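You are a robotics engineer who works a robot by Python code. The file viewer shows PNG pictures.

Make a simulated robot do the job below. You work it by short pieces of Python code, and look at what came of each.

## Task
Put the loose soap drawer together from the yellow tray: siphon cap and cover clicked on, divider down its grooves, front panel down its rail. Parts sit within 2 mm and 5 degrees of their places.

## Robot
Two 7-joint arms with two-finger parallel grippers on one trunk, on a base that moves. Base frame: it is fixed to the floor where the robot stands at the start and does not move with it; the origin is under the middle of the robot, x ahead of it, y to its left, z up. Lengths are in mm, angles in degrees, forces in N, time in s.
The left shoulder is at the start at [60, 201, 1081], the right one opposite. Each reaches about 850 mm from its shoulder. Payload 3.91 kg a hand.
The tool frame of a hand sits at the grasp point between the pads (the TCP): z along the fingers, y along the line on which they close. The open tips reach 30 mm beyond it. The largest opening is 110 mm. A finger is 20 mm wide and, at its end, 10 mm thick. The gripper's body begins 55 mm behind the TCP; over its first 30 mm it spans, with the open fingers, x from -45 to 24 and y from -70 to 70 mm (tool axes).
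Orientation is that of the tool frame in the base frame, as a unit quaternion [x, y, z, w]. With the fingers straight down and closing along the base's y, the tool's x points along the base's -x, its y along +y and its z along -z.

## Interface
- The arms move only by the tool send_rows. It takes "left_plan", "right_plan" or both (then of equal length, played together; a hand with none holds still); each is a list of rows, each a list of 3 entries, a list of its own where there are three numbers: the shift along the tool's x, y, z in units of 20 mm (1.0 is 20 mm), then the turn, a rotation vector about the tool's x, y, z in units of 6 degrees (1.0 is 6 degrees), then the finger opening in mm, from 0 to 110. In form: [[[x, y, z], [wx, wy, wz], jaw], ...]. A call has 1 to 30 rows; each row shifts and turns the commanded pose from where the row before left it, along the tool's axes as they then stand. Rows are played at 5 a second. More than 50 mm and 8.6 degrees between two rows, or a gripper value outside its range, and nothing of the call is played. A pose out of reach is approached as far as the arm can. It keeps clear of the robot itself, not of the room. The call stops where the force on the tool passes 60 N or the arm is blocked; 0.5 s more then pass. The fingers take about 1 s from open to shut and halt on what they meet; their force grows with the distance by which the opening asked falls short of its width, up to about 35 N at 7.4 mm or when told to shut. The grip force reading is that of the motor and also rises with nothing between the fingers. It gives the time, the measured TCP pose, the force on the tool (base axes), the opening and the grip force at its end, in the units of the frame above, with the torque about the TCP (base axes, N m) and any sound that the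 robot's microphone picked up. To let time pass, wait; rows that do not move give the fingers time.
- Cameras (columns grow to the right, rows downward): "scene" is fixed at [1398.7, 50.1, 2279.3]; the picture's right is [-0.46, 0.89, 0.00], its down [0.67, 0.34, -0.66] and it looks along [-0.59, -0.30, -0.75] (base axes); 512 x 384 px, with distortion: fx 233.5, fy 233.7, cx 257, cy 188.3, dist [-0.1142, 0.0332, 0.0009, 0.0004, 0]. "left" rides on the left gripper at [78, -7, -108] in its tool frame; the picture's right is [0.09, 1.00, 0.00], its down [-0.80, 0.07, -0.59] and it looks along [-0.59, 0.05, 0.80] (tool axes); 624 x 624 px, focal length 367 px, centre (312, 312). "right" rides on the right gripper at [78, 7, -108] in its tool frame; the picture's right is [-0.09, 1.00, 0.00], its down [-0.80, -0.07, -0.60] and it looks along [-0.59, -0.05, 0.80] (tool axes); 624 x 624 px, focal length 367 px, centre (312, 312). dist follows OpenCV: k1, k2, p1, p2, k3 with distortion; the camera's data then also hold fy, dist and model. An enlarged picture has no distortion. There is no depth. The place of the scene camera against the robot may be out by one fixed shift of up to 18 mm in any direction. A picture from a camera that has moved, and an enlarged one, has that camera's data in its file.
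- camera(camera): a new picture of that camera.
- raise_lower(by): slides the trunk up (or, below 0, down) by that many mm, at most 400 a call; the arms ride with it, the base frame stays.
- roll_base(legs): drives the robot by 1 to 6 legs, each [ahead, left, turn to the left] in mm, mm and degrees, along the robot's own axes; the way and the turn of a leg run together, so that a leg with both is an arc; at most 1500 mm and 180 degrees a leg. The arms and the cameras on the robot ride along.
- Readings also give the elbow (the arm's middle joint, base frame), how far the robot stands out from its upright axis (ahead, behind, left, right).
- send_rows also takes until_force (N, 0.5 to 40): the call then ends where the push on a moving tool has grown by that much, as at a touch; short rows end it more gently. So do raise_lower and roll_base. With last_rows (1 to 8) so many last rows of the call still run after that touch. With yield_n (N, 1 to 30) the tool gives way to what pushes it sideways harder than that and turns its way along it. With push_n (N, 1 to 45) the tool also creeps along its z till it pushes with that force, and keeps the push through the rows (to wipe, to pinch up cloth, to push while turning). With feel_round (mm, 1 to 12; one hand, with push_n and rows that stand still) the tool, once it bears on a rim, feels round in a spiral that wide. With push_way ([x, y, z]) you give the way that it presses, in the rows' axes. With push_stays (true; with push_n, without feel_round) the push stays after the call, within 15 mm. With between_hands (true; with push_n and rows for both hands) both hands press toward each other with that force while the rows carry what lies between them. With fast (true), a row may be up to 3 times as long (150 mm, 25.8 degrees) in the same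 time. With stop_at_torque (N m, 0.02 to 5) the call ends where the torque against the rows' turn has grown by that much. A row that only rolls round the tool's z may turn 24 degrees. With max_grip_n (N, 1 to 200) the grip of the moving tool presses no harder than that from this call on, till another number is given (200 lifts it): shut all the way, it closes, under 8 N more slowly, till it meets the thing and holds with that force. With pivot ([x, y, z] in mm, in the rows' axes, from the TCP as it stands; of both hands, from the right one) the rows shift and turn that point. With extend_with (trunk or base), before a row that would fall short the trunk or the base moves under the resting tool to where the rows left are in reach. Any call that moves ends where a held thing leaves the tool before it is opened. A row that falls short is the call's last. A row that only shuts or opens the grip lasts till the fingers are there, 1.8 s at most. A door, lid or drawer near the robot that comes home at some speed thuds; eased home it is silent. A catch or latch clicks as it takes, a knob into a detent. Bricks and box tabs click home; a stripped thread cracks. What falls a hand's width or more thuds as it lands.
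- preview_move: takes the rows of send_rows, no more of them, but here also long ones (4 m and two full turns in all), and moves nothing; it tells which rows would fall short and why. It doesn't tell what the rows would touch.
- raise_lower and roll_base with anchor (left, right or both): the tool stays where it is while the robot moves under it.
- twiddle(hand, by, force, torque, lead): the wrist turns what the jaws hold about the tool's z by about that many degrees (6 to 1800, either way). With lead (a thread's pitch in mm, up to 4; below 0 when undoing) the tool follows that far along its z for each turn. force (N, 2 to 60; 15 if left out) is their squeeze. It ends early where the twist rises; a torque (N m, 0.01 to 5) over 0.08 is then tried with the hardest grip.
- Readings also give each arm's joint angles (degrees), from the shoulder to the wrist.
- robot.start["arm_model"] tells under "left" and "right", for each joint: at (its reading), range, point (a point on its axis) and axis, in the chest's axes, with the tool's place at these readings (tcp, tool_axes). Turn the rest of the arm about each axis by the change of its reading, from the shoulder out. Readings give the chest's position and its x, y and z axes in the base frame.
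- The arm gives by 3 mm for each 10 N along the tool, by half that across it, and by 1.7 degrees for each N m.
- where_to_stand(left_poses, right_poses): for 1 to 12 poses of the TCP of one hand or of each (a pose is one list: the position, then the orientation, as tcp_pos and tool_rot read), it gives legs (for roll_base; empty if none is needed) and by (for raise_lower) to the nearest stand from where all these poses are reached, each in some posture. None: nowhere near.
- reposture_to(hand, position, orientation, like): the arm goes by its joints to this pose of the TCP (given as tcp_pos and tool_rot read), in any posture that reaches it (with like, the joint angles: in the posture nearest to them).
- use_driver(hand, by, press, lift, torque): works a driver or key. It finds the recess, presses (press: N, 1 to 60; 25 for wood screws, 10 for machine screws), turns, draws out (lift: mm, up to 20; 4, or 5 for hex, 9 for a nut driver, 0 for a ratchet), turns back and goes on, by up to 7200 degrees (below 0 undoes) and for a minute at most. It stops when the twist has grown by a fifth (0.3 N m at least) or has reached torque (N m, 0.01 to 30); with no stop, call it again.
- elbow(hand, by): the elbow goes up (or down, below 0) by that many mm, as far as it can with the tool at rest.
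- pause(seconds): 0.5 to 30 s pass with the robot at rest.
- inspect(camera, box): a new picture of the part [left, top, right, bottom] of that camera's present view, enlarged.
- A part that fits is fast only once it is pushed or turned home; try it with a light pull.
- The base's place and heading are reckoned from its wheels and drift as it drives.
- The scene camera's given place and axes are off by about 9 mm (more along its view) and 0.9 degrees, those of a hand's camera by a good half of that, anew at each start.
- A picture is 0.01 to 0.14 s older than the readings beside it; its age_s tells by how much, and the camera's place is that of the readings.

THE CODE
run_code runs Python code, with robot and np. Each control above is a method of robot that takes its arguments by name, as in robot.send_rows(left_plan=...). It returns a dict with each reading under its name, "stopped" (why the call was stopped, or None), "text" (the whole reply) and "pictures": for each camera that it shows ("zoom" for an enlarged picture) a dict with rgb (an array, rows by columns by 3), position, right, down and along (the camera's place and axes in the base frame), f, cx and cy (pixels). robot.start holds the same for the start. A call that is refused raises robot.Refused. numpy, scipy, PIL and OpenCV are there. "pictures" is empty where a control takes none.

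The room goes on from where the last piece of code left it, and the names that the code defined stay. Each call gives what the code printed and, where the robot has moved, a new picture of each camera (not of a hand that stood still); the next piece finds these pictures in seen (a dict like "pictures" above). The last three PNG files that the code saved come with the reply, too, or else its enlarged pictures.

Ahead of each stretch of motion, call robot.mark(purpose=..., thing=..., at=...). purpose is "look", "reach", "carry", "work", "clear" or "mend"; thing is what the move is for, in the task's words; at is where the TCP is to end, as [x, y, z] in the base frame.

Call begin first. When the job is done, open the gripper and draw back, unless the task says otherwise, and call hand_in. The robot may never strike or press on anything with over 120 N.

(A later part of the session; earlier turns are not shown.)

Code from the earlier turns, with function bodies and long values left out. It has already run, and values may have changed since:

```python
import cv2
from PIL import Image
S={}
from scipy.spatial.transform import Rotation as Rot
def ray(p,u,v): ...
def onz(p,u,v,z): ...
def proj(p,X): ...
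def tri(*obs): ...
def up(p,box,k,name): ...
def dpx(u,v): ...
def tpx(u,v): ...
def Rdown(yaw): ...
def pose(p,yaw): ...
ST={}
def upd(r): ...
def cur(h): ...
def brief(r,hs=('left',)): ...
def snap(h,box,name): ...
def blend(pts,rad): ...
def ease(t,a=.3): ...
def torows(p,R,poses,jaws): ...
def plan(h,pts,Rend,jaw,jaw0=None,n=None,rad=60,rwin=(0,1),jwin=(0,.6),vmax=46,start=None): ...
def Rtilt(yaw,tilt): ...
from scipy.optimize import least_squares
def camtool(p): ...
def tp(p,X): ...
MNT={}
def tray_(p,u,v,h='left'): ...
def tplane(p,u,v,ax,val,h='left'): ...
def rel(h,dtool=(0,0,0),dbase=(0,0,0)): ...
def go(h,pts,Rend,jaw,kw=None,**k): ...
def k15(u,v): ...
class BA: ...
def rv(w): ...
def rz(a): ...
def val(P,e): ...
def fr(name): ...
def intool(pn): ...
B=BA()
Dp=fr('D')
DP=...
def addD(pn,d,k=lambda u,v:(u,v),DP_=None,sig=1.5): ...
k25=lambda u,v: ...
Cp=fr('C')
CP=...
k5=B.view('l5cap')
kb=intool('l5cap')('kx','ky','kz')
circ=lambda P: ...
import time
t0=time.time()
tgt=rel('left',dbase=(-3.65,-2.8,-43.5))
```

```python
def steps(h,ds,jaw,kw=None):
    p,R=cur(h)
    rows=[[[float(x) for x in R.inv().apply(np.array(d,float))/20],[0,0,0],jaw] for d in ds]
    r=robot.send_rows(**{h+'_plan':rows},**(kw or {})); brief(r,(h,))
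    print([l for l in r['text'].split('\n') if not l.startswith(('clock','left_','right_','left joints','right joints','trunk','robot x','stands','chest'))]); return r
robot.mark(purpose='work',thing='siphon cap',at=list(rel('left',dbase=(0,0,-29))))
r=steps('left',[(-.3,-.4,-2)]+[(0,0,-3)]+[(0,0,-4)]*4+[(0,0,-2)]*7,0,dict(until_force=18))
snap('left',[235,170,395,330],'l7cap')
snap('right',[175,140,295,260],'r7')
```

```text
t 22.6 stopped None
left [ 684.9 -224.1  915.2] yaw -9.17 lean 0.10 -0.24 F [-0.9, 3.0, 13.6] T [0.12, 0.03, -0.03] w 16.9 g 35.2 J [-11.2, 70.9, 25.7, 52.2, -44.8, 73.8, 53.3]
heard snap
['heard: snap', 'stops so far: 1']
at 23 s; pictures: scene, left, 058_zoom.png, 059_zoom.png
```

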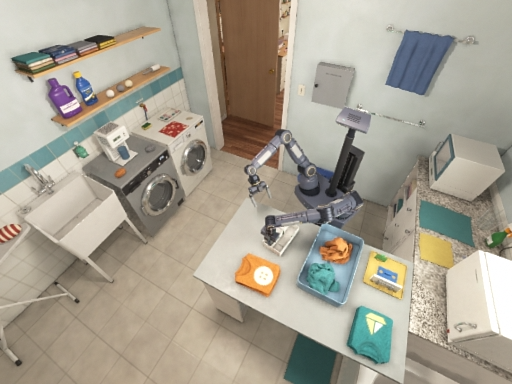

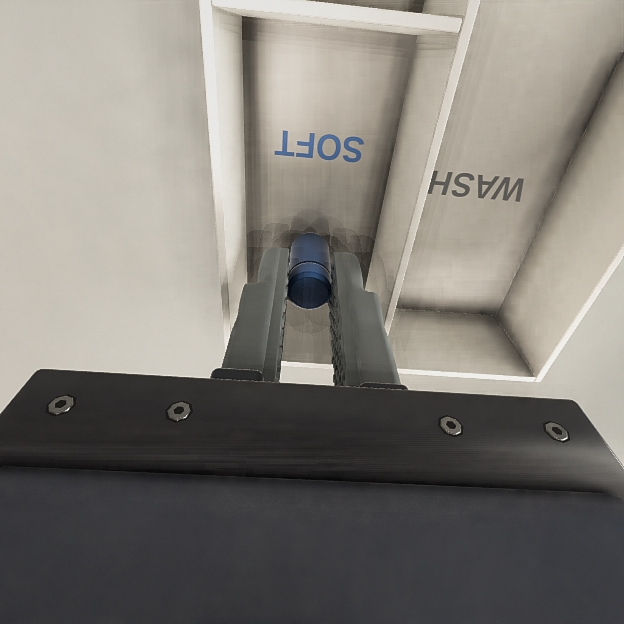

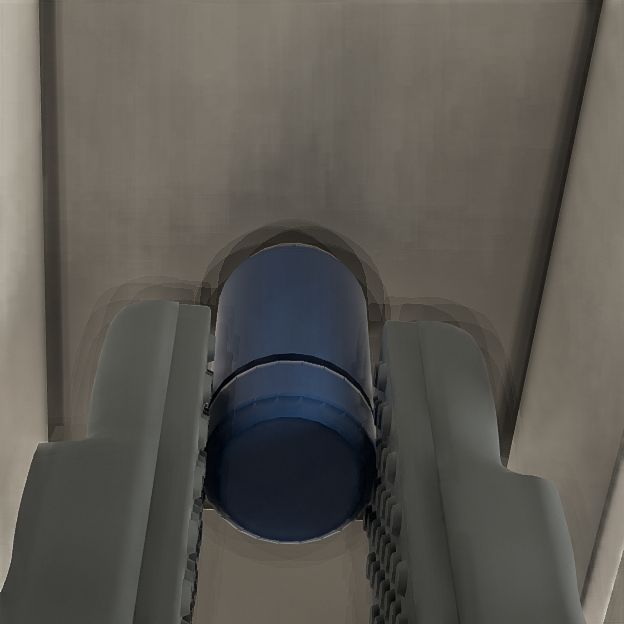

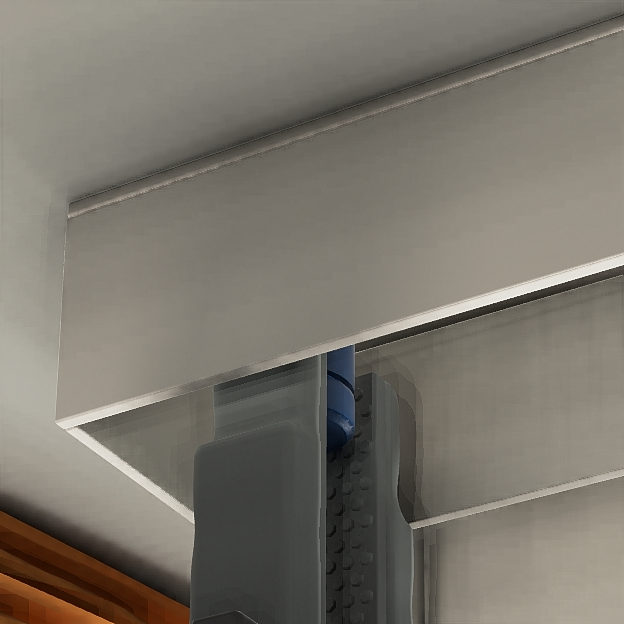

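```python
robot.mark(purpose='clear',thing='siphon cap',at=list(rel('left',dbase=(0,0,3.5))))
r=robot.send_rows(left_plan=[[[0,0,-3.5/20],[0,0,0],0],[[0,0,0],[0,0,0],25]]); brief(r)
p,R=cur('left')
if ST['left_grip_width']>22:
    tgt=np.array([557,532.3,965.])
    rows=plan('left',[p+[0,0,135],[590,170,1050],[557,532.3,1045],tgt],Rdown(88.2),36,jaw0=25,jwin=(.3,.7),rwin=(.17,.9),rad=[85,200,60])
    pv=robot.preview_move(left_plan=rows)['text']; print(len(rows),pv)
    if 'every row' in pv:
        robot.mark(purpose='reach',thing='cover',at=list(tgt))
        r=robot.send_rows(left_plan=rows); brief(r)
        snap('right',[175,140,335,300],'r8')
        snap('left',[170,50,450,330],'l8cov')
```

```text
t 23.8 stopped None
left [ 686.1 -224.4  913. ] yaw -9.29 lean -0.02 -0.23 F [-0.5, 0.2, -0.6] T [0.02, -0.03, -0.01] w 24.9 g 0.1 J [-11.0, 70.8, 25.5, 52.9, -44.9, 73.2, 53.5]
26 every row is in reach
t 30.0 stopped None
left [555.  531.1 965.1] yaw 88.54 lean -0.08 -0.08 F [-1.2, -0.1, 0.3] T [-0.03, -0.01, -0.03] w 35.6 g 0.0 J [61.6, 17.9, -10.9, 88.8, -3.5, 54.6, 40.7]
at 30 s; pictures: scene, left, 064_zoom.png, 065_zoom.png
```

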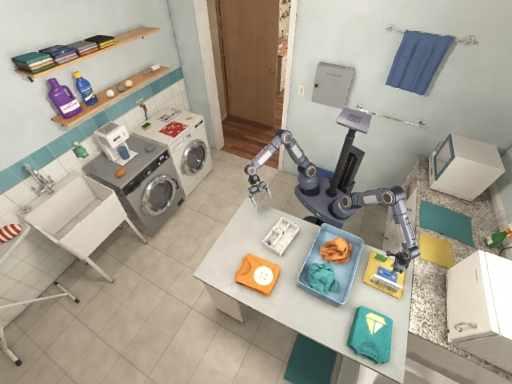

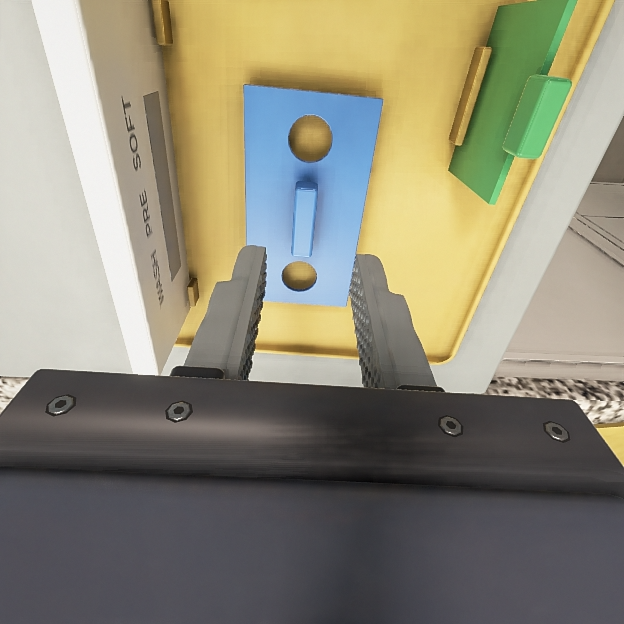

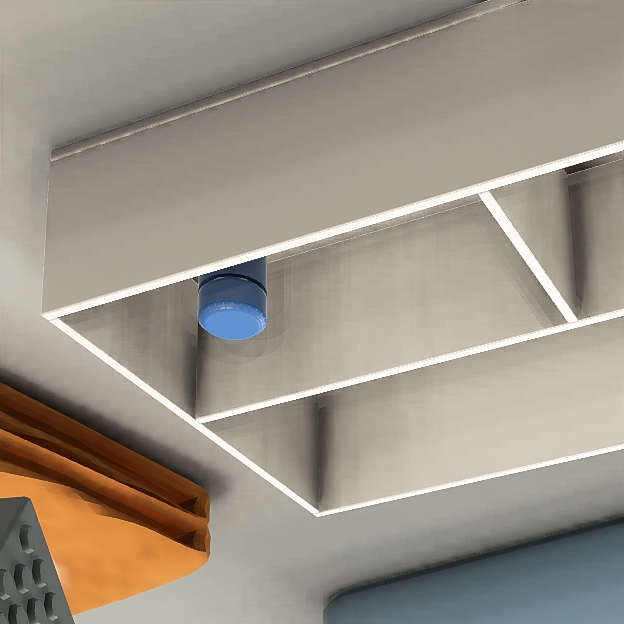

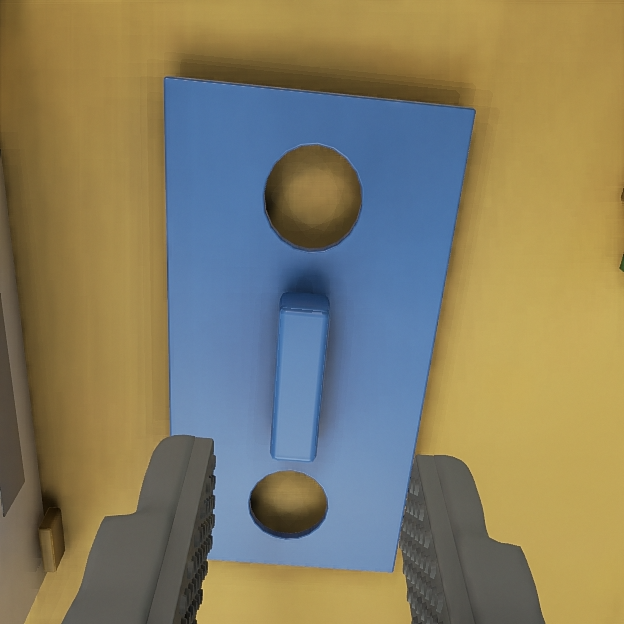

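```python
snap('left',[410,0,620,210],'l8div'); snap('left',[0,0,400,400],'l8pan')
addD('l8cov',dict(c4=(164,78),c1=(475,111),c2=(393,572)),DP_=CP)
B.par('ch',40);B.par('cr',10.5)
ez=np.array([0,0,1.])
hole1=Cp(0,'-ch',0);hole2=Cp(0,'ch',0)
B.add('l8cov',[(314,143),(263,199),(362,197),(312,251)],lambda P:(hole1(P),ez,P['cr']),'circ',tag='h1')
B.add('l8cov',[(288,470),(249,504),(328,505),(288,539)],lambda P:(hole2(P),ez,P['cr']),'circ',tag='h2')
B.add('l2cov',[(497,290),(450,329),(544,327),(497,367)],lambda P:(hole2(P),ez,P['cr']),'circ',tag='h2')
B.add('l1',[(249,311),(223,337),(275,337),(249,364)],lambda P:(hole1(P),ez,P['cr']),'circ',tag='h1')
B.add('l1',[(438,256),(410,285),(465,284),(437,314)],lambda P:(hole2(P),ez,P['cr']),'circ',tag='h2')
B.solve(); B.show([n for n in B.P if '_' not in n])
k8=B.view('l8cov'); print(B.tool(k8)[0], cur('left')[0])
print('cover-tcp',B.ev(lambda P:Cp(0,0,0)(P)-P['T'][k8][0]))
def yawof(R): return np.degrees(np.arctan2(-R[1,0],-R[0,0]))
print('yaw diff',B.ev(lambda P:P['Cyaw']+90-yawof(P['T'][k8][1])))
a8=B.pic('l8cov');a1=B.pic('l1');a2=B.pic('l2cov')
print('rib',tri((a8,273,461),(a1,395,317)),tri((a8,315,462),(a1,391,294)),tri((a8,280,312),(a1,303,345)))
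print(tri((a8,273,461),(a2,408,383)))
```

```text
rms 0.524574322428417
   r2a sBL [200. 418.] [-4.4  0.1]
   r5 sBL [239. 367.] [-3.3  0.6]
leftt0 1.06±0.51, leftr0 -0.08±0.12, leftt1 0.96±0.41, leftr1 0.05±0.14, leftt2 0.76±0.60, leftr2 0.09±0.10, rightt0 1.83±0.43, rightr0 0.16±0.10, rightt1 -3.32±0.36, rightr1 -0.61±0.11, rightt2 8.29±0.59, rightr2 0.23±0.09, Dx 477.79±0.49, Dy -224.55±0.51, Dz 910.15±0.70, Dyaw -9.24±0.10, L 239.32±0.59, W 139.27±0.44, tw 3.12±0.18, am 120.86±0.35, bm 63.16±0.24, zf -44.93±0.41, zb -48.81±0.51, ta 204.73±0.55, tb 33.06±0.25, tz -18.14±0.40, fo 0.83±0.21, fz 29.96±0.30, fw 9.79±0.08, Cx 557.35±0.49, Cy 532.10±0.40, Cz 873.67±0.91, Cyaw -1.75±0.14, Ca 32.76±0.17, Cb 60.45±0.24, Kx 492.39±0.63, Ky 586.06±0.41, Kz 901.31±1.25, kx 0.19±0.38, ky -0.01±0.13, kz 48.31±0.68, kr 8.98±0.12, ch 40.06±0.20, cr 11.14±0.11
[554.16 531.74 965.53] [555.  531.1 965.1]
cover-tcp (array([  3.19,   0.35, -91.86]), array([0.24, 0.37, 0.9 ]))
yaw diff (array([-0.24]), array([0.15]))
rib (array([562.66, 551.84, 885.48]), [0.3, 0.3]) (array([552.36, 551.02, 887.14]), [0.2, 0.2]) (array([562.16, 513.25, 886.69]), [0.3, 0.3])
(array([562.9 , 551.45, 886.71]), [0.0, 0.0])
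at 30 s; pictures: 067_zoom.png, 068_zoom.png
```

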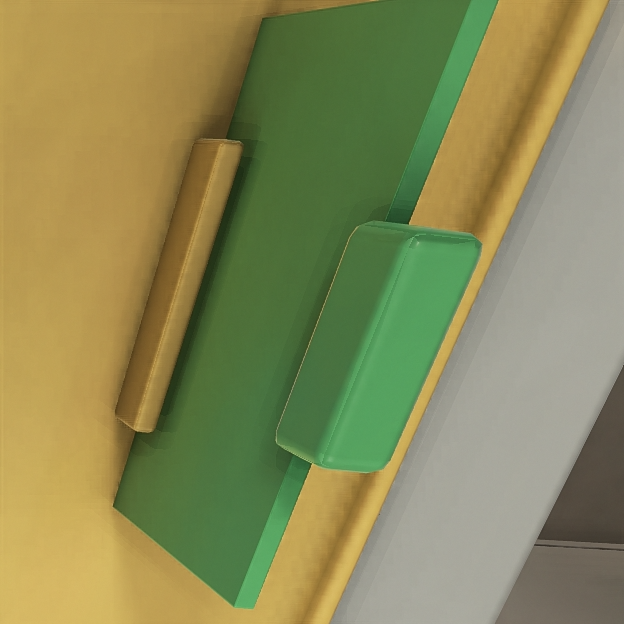

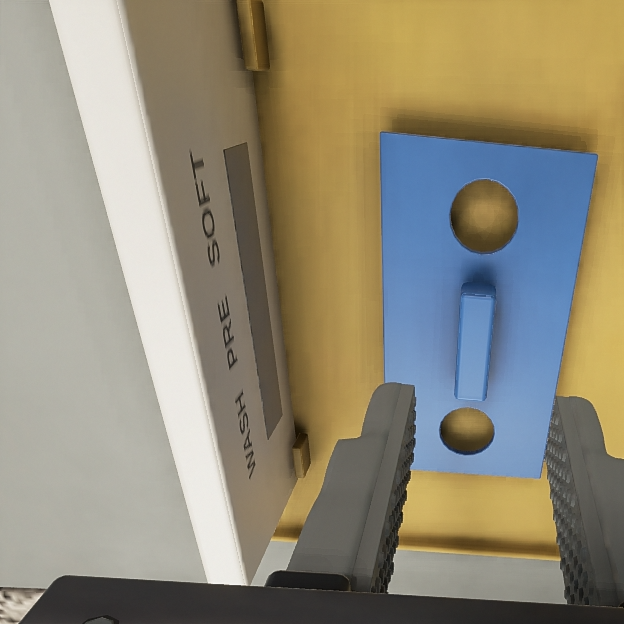

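```python
tgt=rel('left',dbase=(3.15,0.35,-59.7))
robot.mark(purpose='reach',thing='cover',at=list(tgt))
r=go('left',[tgt+[0,0,30],tgt],Rdown(88.3),24,jaw0=36,n=5)
snap('left',[165,80,465,380],'l9cov')
```

```text
t 31.4 stopped None
left [558.4 533.  906.5] yaw 87.89 lean -0.24 -0.08 F [-0.3, 0.0, -0.4] T [0.02, 0.01, -0.01] w 24.0 g 0.1 J [62.6, 24.7, -10.9, 90.0, -2.2, 46.7, 39.4]
5 rows ['stops so far: 1']
at 31 s; pictures: scene, left, 070_zoom.png
```

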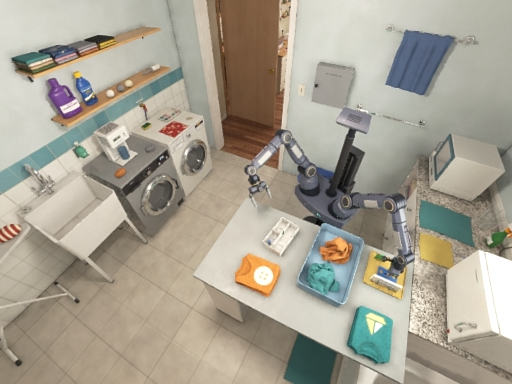

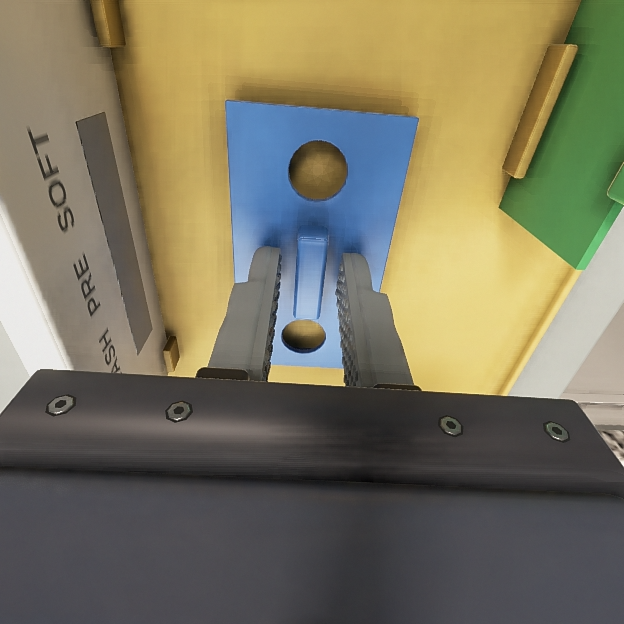

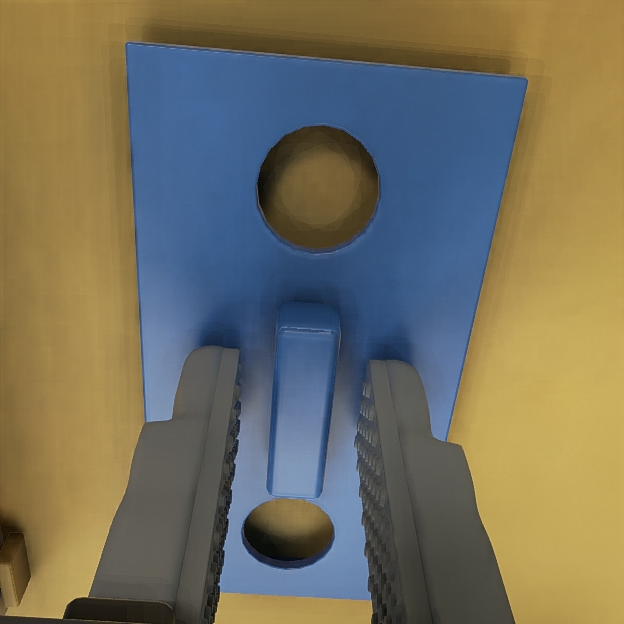

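```python
addD('l9cov',dict(c4=(126,43),c1=(528,80)),DP_=CP)
B.add('l9cov',[(320,124),(256,188),(382,186),(318,253)],lambda P:(hole1(P),ez,P['cr']),'circ',tag='h1')
B.add('l9cov',[(288,499),(241,534),(336,535),(288,570)],lambda P:(hole2(P),ez,P['cr']),'circ',tag='h2')
ca=lambda P:rz(P['Cyaw'])[:,0]; cb=lambda P:rz(P['Cyaw'])[:,1]
B.add('l9cov',[(225,593),(365,600)],lambda P:(CP['c2'](P),ca(P)),'line',tag='far')
B.add('l9cov',[(145,415)],lambda P:(CP['c4'](P),cb(P)),'line',tag='s')
B.add('l9cov',[(448,436)],lambda P:(CP['c1'](P),cb(P)),'line',tag='s')
B.solve(); B.show(['Cx','Cy','Cz','Cyaw','Ca','Cb'])
k9=B.view('l9cov')
v,sd=B.ev(lambda P:P['T'][k9][1].T@(Cp(0,0,0)(P)-P['T'][k9][0])); print('cover in tool',v,sd)
print('yaw diff',B.ev(lambda P:P['Cyaw']+90-yawof(P['T'][k9][1])), B.tool(k9)[1][:,2]*57.3)
snap('left',[0,0,300,400],'l9pan');snap('left',[400,0,624,290],'l9div')
if abs(v[1])<1.2 and 30.5<v[2]<34:
    robot.mark(purpose='reach',thing='cover',at=list(cur('left')[0]))
    r=robot.send_rows(left_plan=[[[0,0,0],[0,0,0],0]]); brief(r)
    snap('left',[165,80,465,380],'l10cov')
```

```text
rms 0.5104398694835737
   r2a sBL [200. 418.] [-4.4  0.1]
   r5 sBL [239. 367.] [-3.3  0.6]
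Cx 557.30±0.37, Cy 532.09±0.35, Cz 873.89±0.76, Cyaw -1.74±0.13, Ca 32.73±0.14, Cb 60.42±0.22
cover in tool [ 0.4   0.05 32.52] [0.32 0.13 0.67]
yaw diff (array([0.34]), array([0.13])) [ -0.26  -0.08 -57.3 ]
t 32.2 stopped None
left [558.4 533.4 907. ] yaw 87.89 lean 0.25 0.24 F [1.5, 0.3, 0.2] T [0.0, -0.01, 0.02] w 11.1 g 35.1 J [62.7, 24.5, -10.9, 90.3, -2.1, 46.2, 39.2]
at 32 s; pictures: scene, left, 072_zoom.png, 073_zoom.png, 075_zoom.png
```

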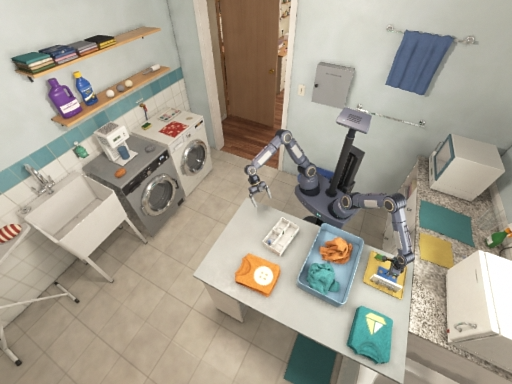

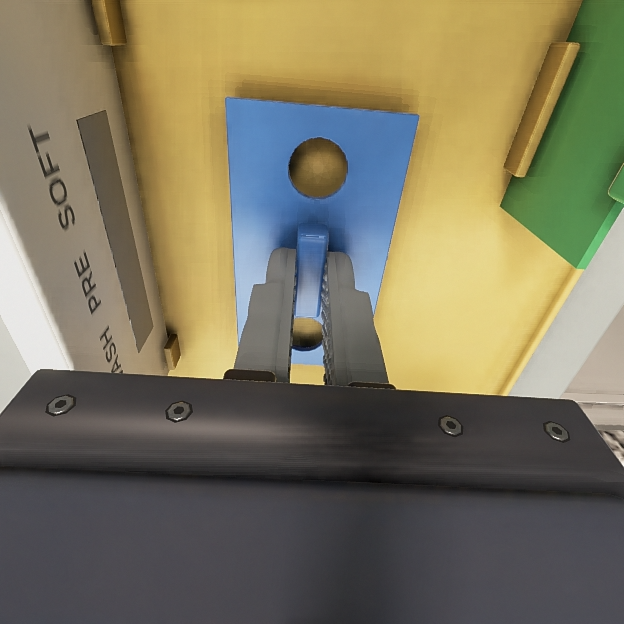

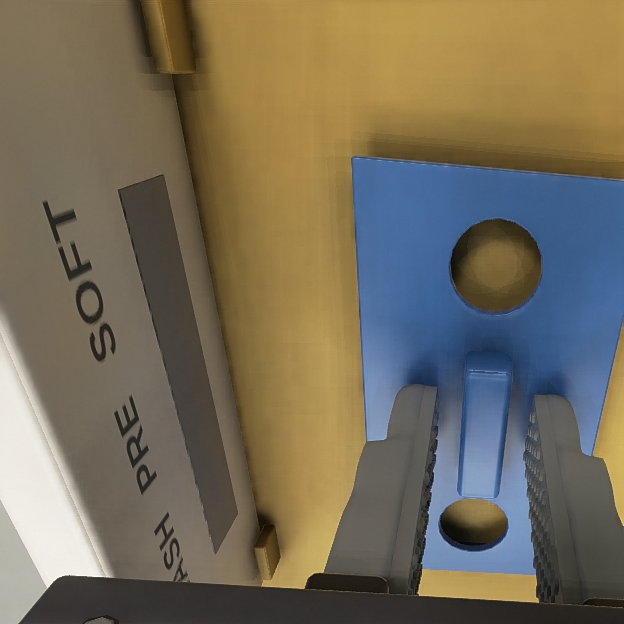

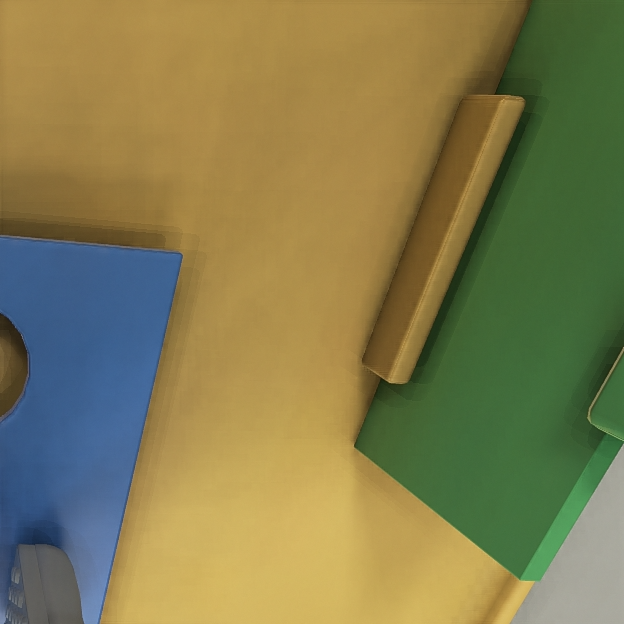

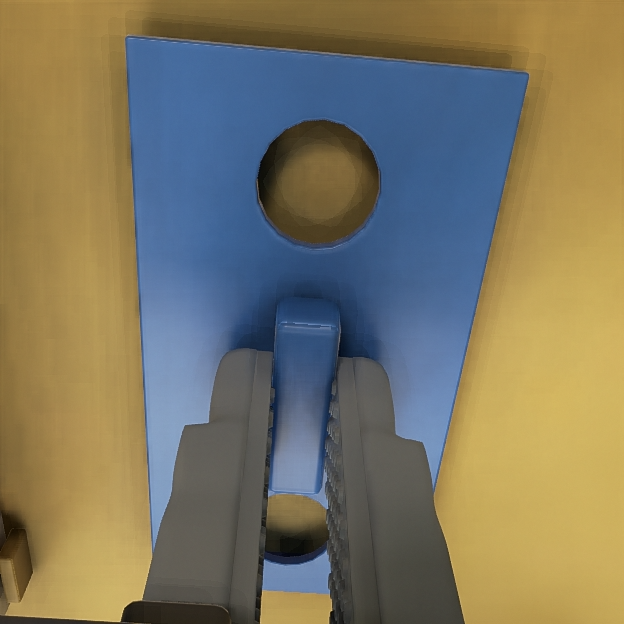

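```python
p,R=cur('left')
soft=Dp('(am+L-tw)/2','(tw+bm)/2',0); c=soft(B.P); print(c)
tgt=c+[1,0,62]
rows=plan('left',[p+[0,0,150],[600,170,1055],[tgt[0],tgt[1],1050],tgt],Rdown(-9.3),0,rwin=(.15,.85),rad=[85,200,60])
pv=robot.preview_move(left_plan=rows)['text']; print(len(rows),pv)
robot.mark(purpose='carry',thing='cover',at=list(tgt))
r=robot.send_rows(left_plan=rows); brief(r)
snap('left',[165,80,465,380],'l11cov')
snap('left',[200,0,624,424],'l11all')
snap('right',[170,130,370,330],'r11')
```

```text
[ 659.34 -220.5   910.13]
26 every row is in reach
t 38.5 stopped None
left [ 662.5 -221.2  972.8] yaw -9.18 lean -0.34 0.03 F [-0.6, 0.5, -0.2] T [-0.01, -0.04, -0.02] w 11.1 g 35.1 J [-12.6, 64.0, 27.8, 56.6, -43.3, 78.1, 56.0]
at 38 s; pictures: scene, left, 079_zoom.png, 080_zoom.png, 081_zoom.png
```

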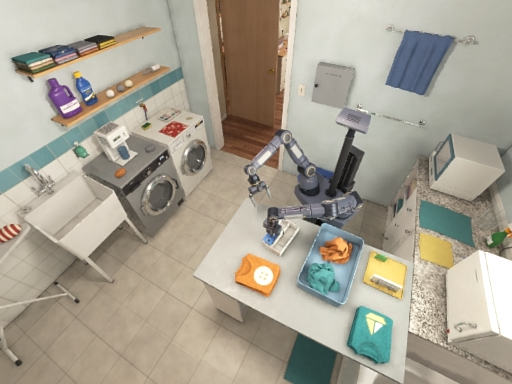

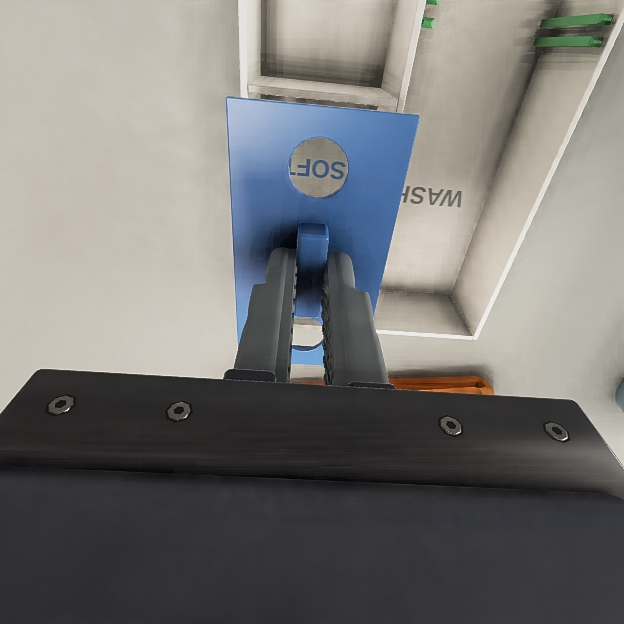

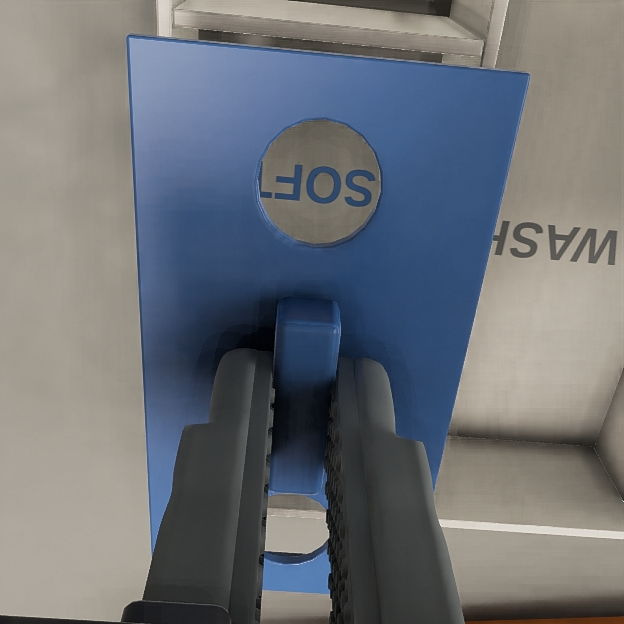

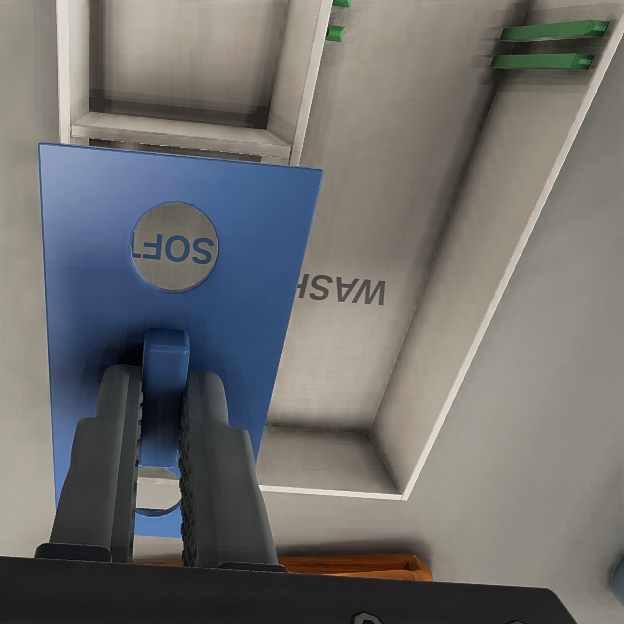

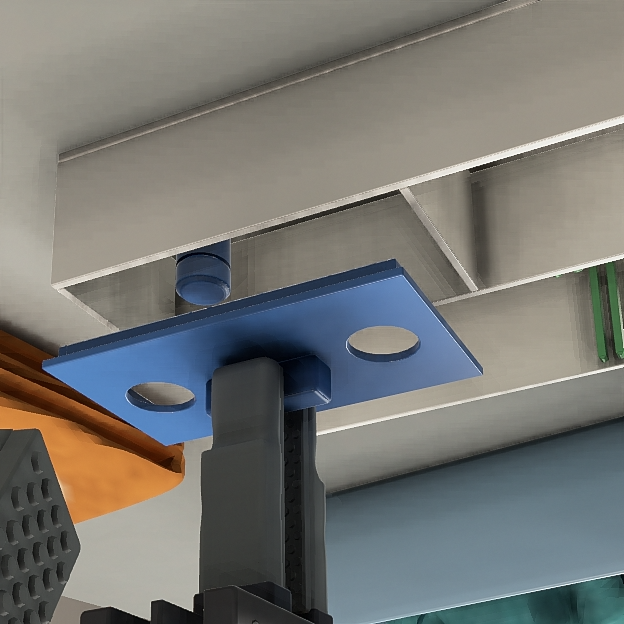

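```python
snap('right',[178,172,282,276],'r11a'); snap('right',[265,165,369,269],'r11b'); snap('left',[215,25,425,235],'l11a')
Image.fromarray(np.hstack([S['r11a']['rgb'],S['r11b']['rgb']])).save('a.png')
up(S['l11a'],(0,80,624,330),2,'b.png')
snap('right',[345,85,495,235],'r11c'); Image.fromarray(S['r11c']['rgb']).save('c.png')
```

```text
at 38 s; pictures: a.png, b.png, c.png
```

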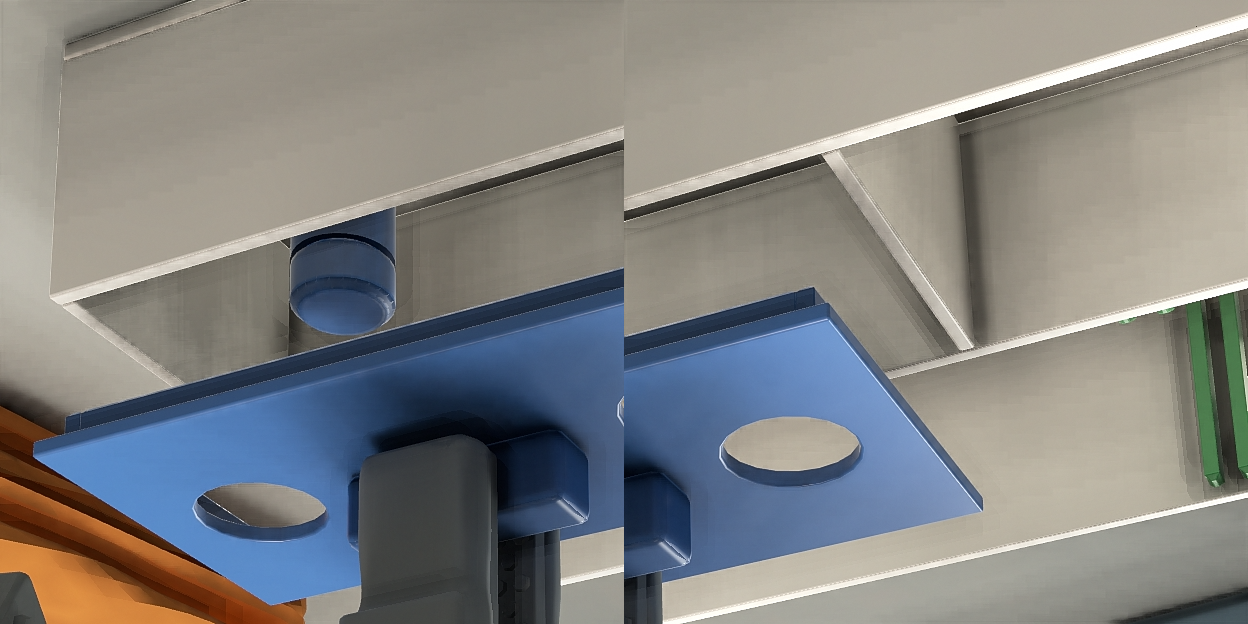

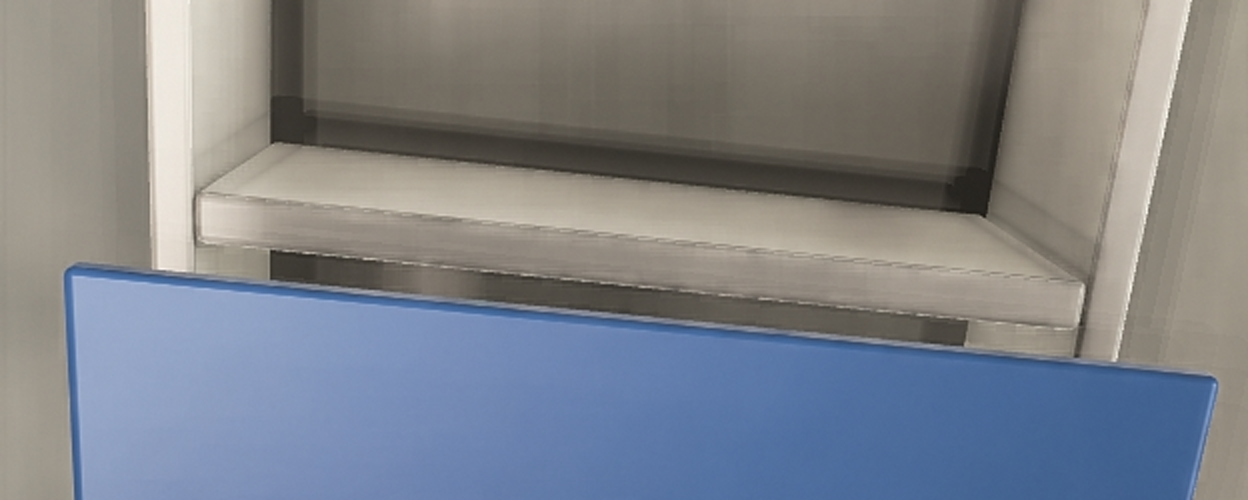

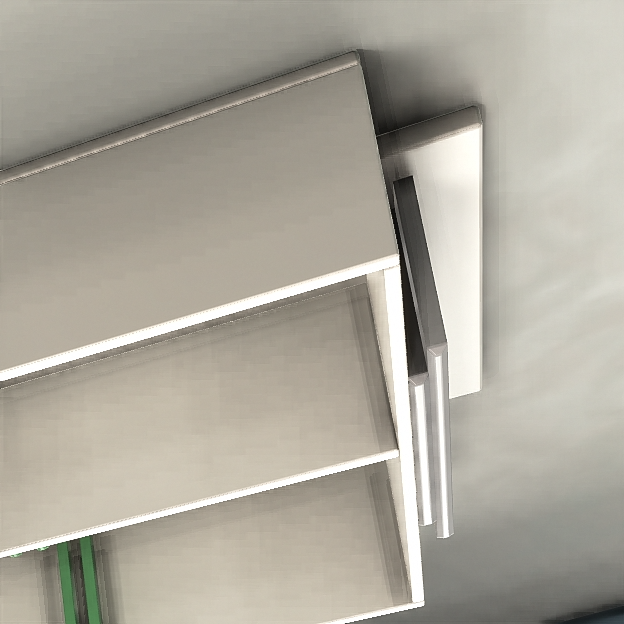

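```python
def held(name,pn,M0):
    key=B.view(pn); M0=np.array(M0,float)
    def F(P):
        t,R=P['T'][key]
        return t+R@np.array([P[name+'x'],P[name+'y'],P[name+'z']]), R@rv([P[name+'rx'],P[name+'ry'],P[name+'rz']])@M0
    def mk(a,b,z):
        cs=[compile(str(e),'','eval') for e in (a,b,z)]
        def f(P):
            o,M=F(P); return o+M@np.array([eval(c,{},P) for c in cs])
        return f
    return mk,F
for n,v in dict(Hx=1.4,Hy=0,Hz=32.5).items(): B.par(n,v)
for n in('Hrx','Hry','Hrz'): B.par(n,0,1)
B.par('sa',29.5);B.par('sb',57);B.par('sz',-9)
Hp,HF=held('H','l11cov',np.array([[0,-1,0],[-1,0,0],[0,0,-1]]).T)
HP=dict(c1=Hp('-Ca','-Cb',0),c2=Hp('-Ca','Cb',0),c3=Hp('Ca','Cb',0),c4=Hp('Ca','-Cb',0),s4=Hp('sa','-sb','sz'),s3=Hp('sa','sb','sz'))
addD('l11cov',dict(c4=(127,35),c1=(530,73)),DP_=HP)
k2=lambda u,v:((u+.5)/2-.5,80+(v+.5)/2-.5)
addD('l11a',dict(c4=(64,264),c1=(1219,377)),k2,DP_=HP)
hh1=Hp(0,'-ch',0);hh2=Hp(0,'ch',0)
B.add('l11cov',[(320,117),(257,181),(383,180),(319,247)],lambda P:(hh1(P),HF(P)[1][:,2],P['cr']),'circ',tag='h1')
B.add('l11cov',[(265,591),(328,594)],lambda P:(HP['c2'](P),HF(P)[1][:,0]),'line',tag='far')
B.add('l11cov',[(152,545)],lambda P:(HP['c4'](P),HF(P)[1][:,1]),'line',tag='s')
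B.add('l11cov',[(436,505)],lambda P:(HP['c1'](P),HF(P)[1][:,1]),'line',tag='s')
addD('r11a',dict(c3=(33,457),c2=(273,605),s3=(66,417)),DP_=HP)
addD('r11b',dict(c4=(830-624,318),c1=(983-624,511),s4=(814-624,287)),DP_=HP)
addD('r11a',dict(BR=(50,297),sBR=(76,301)))
addD('r11b',dict(sFR=(822-624,156),sFL=(960-624,350)))
addD('r11c',dict(FR=(398,255),FL=(424,605),FRb=(359,49)))
DP.update(pFL=Dp('am-tw','bm','zf'),tBR=Dp('am-tw','tw',0),tBL=Dp('am-tw','bm',0))
addD('l11a',dict(sFR=(196,244),sFL=(1080,330),tBR=(196,192),tBL=(1085,283),pBR=(272,142),pFL=(986,215)),k2)
addD('l11all',dict(BL=(406,499),wBL=(369,432)))
da=lambda P:rz(P['Dyaw'])[:,0]; db=lambda P:rz(P['Dyaw'])[:,1]
B.add('l11cov',[(445,528),(618,537)],lambda P:(DP['BL'](P),db(P)),'line',tag='back')
B.solve(); B.show([n for n in B.P if '_' not in n])
def inD(P,X): return rz(P['Dyaw']).T@X
print('seat-cover (world)',B.ev(lambda P:soft(P)-Hp(0,0,0)(P)))
print('cover axes in drawer',B.ev(lambda P:57.3*np.array([inD(P,HF(P)[1][:,1])[1],*inD(P,HF(P)[1][:,2])[:2]])))
```

```text
rms 0.5502305948523248
   r2a sBL [200. 418.] [-4.5  0.1]
   r5 sBL [239. 367.] [-3.4  0.6]
   l11cov s [436. 505.] [5.3]
leftt0 1.15±0.41, leftr0 -0.11±0.10, leftt1 0.89±0.35, leftr1 0.02±0.11, leftt2 0.76±0.55, leftr2 0.09±0.09, rightt0 1.88±0.40, rightr0 0.13±0.09, rightt1 -3.44±0.32, rightr1 -0.63±0.10, rightt2 8.31±0.55, rightr2 0.21±0.08, Dx 477.91±0.43, Dy -224.50±0.42, Dz 910.46±0.55, Dyaw -9.19±0.09, L 239.20±0.49, W 139.03±0.37, tw 2.97±0.10, am 120.94±0.28, bm 63.04±0.19, zf -45.05±0.35, zb -49.14±0.36, ta 204.71±0.48, tb 32.92±0.22, tz -18.12±0.40, fo 0.84±0.19, fz 29.96±0.29, fw 9.79±0.08, Cx 557.40±0.35, Cy 532.11±0.35, Cz 873.76±0.64, Cyaw -1.75±0.12, Ca 32.80±0.10, Cb 60.51±0.16, Kx 492.41±0.58, Ky 586.09±0.37, Kz 901.32±1.10, kx 0.28±0.34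, ky -0.01±0.13, kz 48.11±0.61, kr 8.97±0.12, ch 40.10±0.14, cr 11.16±0.07, Hx 1.44±0.25, Hy 0.08±0.14, Hz 32.94±0.52, Hrx -0.11±0.27, Hry 0.06±0.15, Hrz -0.28±0.13, sa 29.92±0.38, sb 57.07±0.23, sz -7.72±0.32
seat-cover (world) (array([ -1.42,   0.45, -29.36]), array([0.19, 0.16, 0.23]))
cover axes in drawer (array([ 0.24,  0.41, -0.09]), array([0.12, 0.13, 0.26]))
at 38 s; pictures: none, as the robot has not moved
```

```python
def corr(h,wdeg): return Rot.from_rotvec(np.radians(wdeg))*cur(h)[1]
tgt=rel('left',dbase=(-1.65,0.5,-18.6))
robot.mark(purpose='carry',thing='cover',at=list(tgt))
r=go('left',[tgt],corr('left',[0,-.4,-.24]),0,n=4)
snap('left',[165,80,465,380],'l12cov'); snap('left',[200,0,624,424],'l12all')
snap('right',[178,152,282,256],'r12a'); snap('right',[265,145,369,249],'r12b'); snap('left',[215,25,425,235],'l12a')
Image.fromarray(np.hstack([S['r12a']['rgb'],S['r12b']['rgb']])).save('a.png')
up(S['l12a'],(0,0,624,300),2,'b.png')
Image.fromarray(np.hstack([S['l12cov']['rgb'],S['l12all']['rgb']])).save('c.png')
```

```text
t 39.5 stopped None
left [ 661.7 -220.9  953.4] yaw -9.76 lean 0.22 -0.13 F [0.0, 0.6, 0.0] T [-0.01, 0.01, -0.02] w 11.1 g 35.1 J [-12.3, 64.8, 27.0, 58.6, -44.1, 75.1, 56.5]
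4 rows ['stops so far: 1']
at 40 s; pictures: scene, left, a.png, b.png, c.png
```

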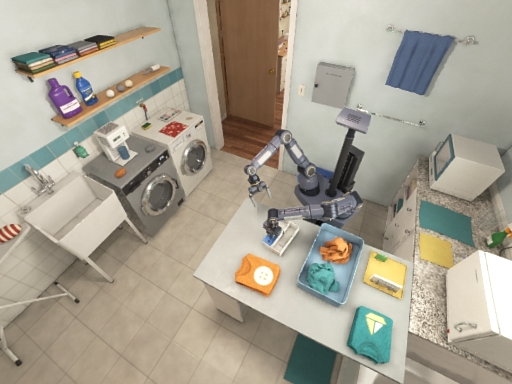

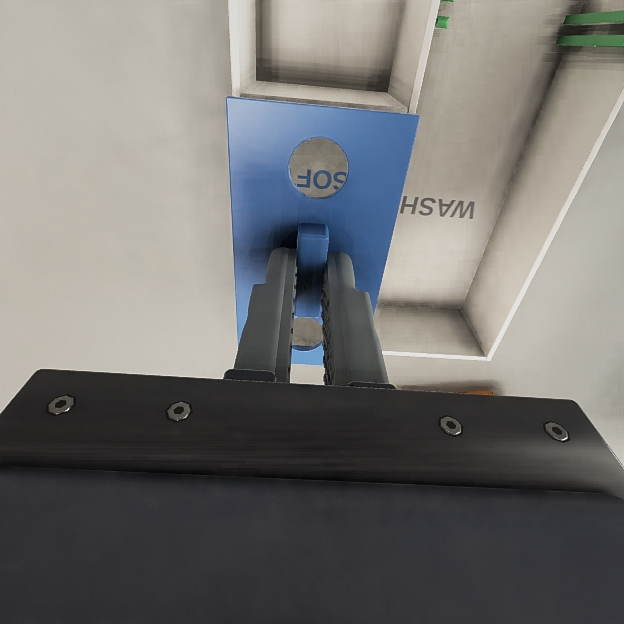

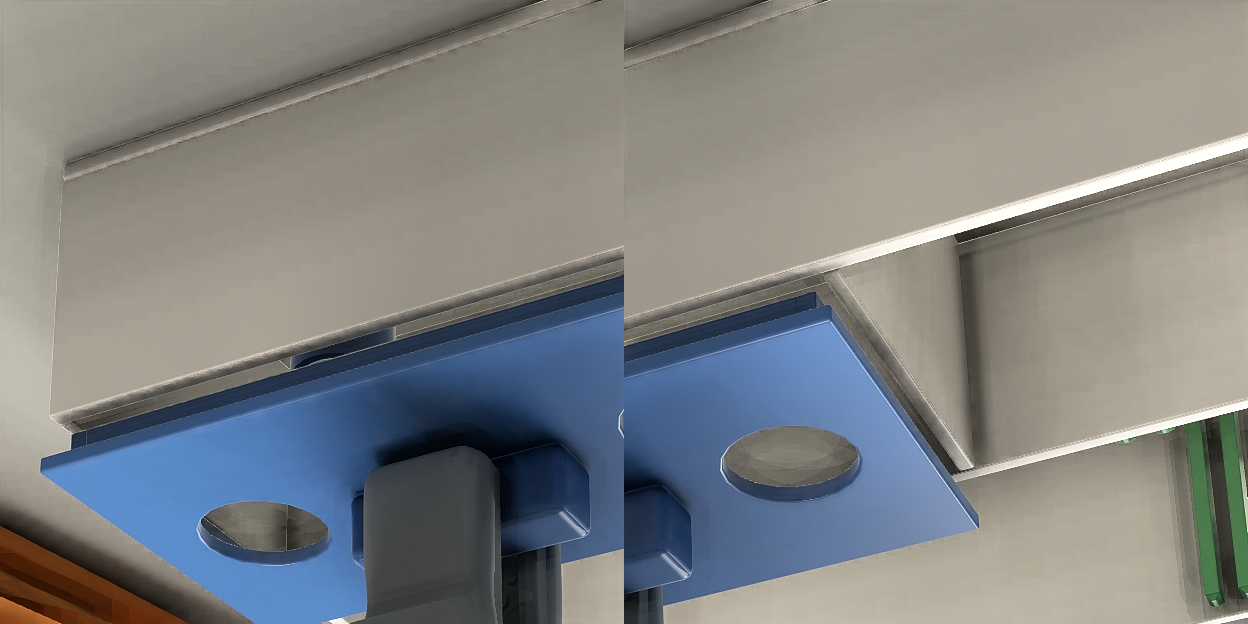

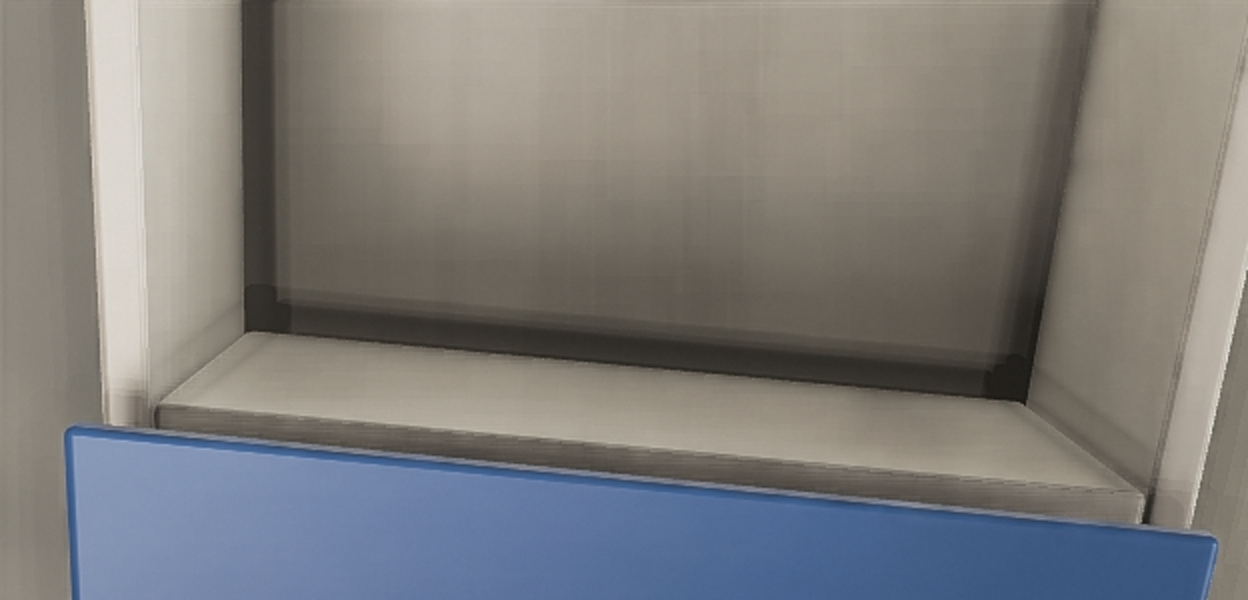

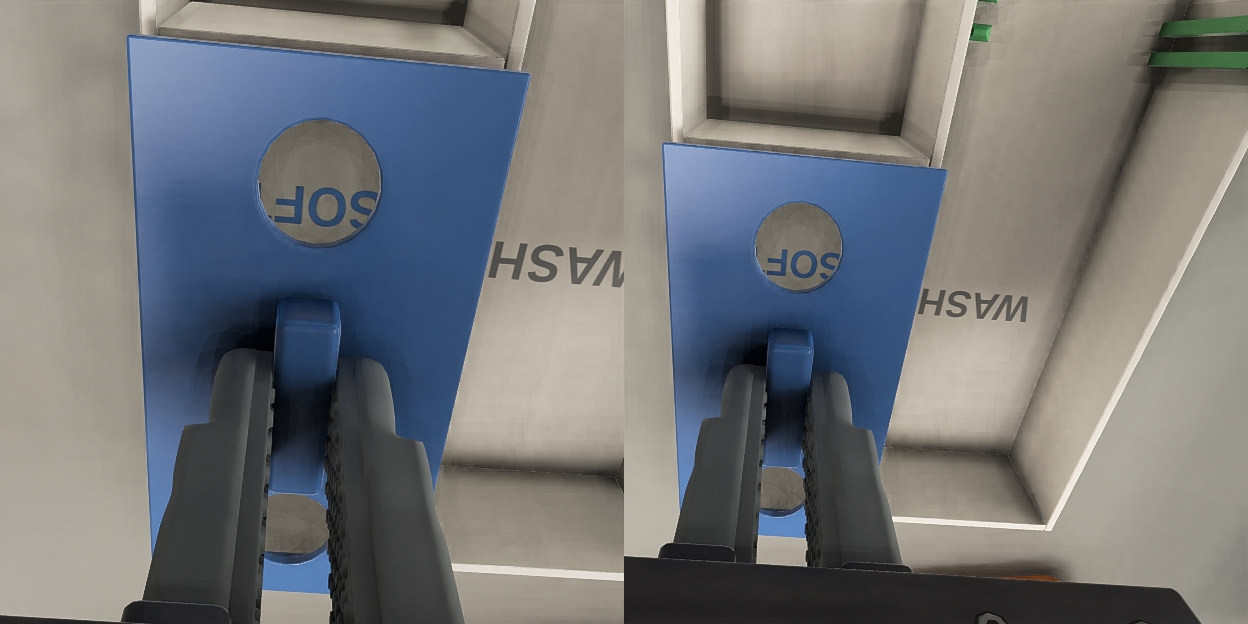

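```python
Hp2,HF2=held('H','l12cov',np.array([[0,-1,0],[-1,0,0],[0,0,-1]]).T)
HP2=dict(c1=Hp2('-Ca','-Cb',0),c2=Hp2('-Ca','Cb',0),c3=Hp2('Ca','Cb',0),c4=Hp2('Ca','-Cb',0),s4=Hp2('sa','-sb','sz'),s3=Hp2('sa','sb','sz'))
k2b=lambda u,v:((u+.5)/2-.5,(v+.5)/2-.5)
addD('l12a',dict(tBR=(156,403),tBL=(1146,494),pBR=(246,332),pFL=(1026,403)),k2b)
B.add('l12a',[k2b(85,10),k2b(104,415)],lambda P:(DP['FR'](P),da(P)),'line',tag='outer')
mwo=Dp(0,'bm+tw',0)
B.add('l12a',[k2b(1190,520),k2b(1242,290)],lambda P:(mwo(P),da(P)),'line',tag='mid')
addD('l12all',dict(BL=(1050-624,530),wBL=(1010-624,455)))
B.add('l12cov',[(445,571),(618,580)],lambda P:(DP['BL'](P),db(P)),'line',tag='back')
addD('r12a',dict(c3=(40,473),s3=(72,434)),DP_=HP2)
addD('r12b',dict(c4=(831-624,319),c1=(979-624,528),s4=(816-624,292)),DP_=HP2)
addD('r12a',dict(BR=(50,416)))
addD('r12b',dict(sFR=(823-624,276),sFL=(960-624,470)))
B.solve()
print('seat-cover (world)',B.ev(lambda P:soft(P)-Hp2(0,0,0)(P)))
print('cover axes in drawer',B.ev(lambda P:57.3*np.array([inD(P,HF2(P)[1][:,1])[1],*inD(P,HF2(P)[1][:,2])[:2]])))
```

```text
rms 0.5549615351865899
   r2a sBL [200. 418.] [-4.5  0.1]
   r5 sBL [239. 367.] [-3.4  0.6]
   l11cov s [436. 505.] [5.4]
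seat-cover (world) (array([ -0.38,   0.93, -10.66]), array([0.17, 0.13, 0.22]))
cover axes in drawer (array([-0.25, -0.19, -0.  ]), array([0.12, 0.13, 0.23]))
at 40 s; pictures: none, as the robot has not moved
```

```python
def steps(h,ds,jaw,kw=None,ws=None):
    p,R=cur(h); ws=list(ws or [])+[(0,0,0)]*len(ds)
    rows=[[[float(x) for x in R.inv().apply(np.array(d,float))/20],[float(x) for x in R.inv().apply(np.array(w,float))/6],jaw] for d,w in zip(ds,ws)]
    r=robot.send_rows(**{h+'_plan':rows},**(kw or {})); brief(r,(h,))
    print([l for l in r['text'].split('\n') if not l.startswith(('clock','left_','right_','left joints','right joints','trunk','robot x','stands','chest'))]); return r
robot.mark(purpose='work',thing='cover',at=list(rel('left',dbase=(-.3,.9,-8))))
r=steps('left',[(-.3,.9,-.7),(0,0,-1)]+[(0,0,-1.5)]*8,0,dict(until_force=20),ws=[(0,.1,.2)])
snap('right',[178,132,282,236],'r13a'); snap('right',[265,125,369,229],'r13b'); snap('left',[215,25,425,235],'l13a')
Image.fromarray(np.hstack([S['r13a']['rgb'],S['r13b']['rgb']])).save('a.png')
up(S['l13a'],(0,0,624,300),2,'b.png')
```

```text
t 41.7 stopped None
left [ 661.3 -220.   946.6] yaw -9.18 lean 0.11 -0.12 F [1.7, 1.5, 13.3] T [0.05, 0.16, -0.09] w 11.1 g 34.7 J [-12.0, 65.2, 26.5, 59.3, -44.1, 74.0, 57.2]
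heard snap
['heard: snap', 'stops so far: 1']
at 42 s; pictures: scene, left, a.png, b.png
```

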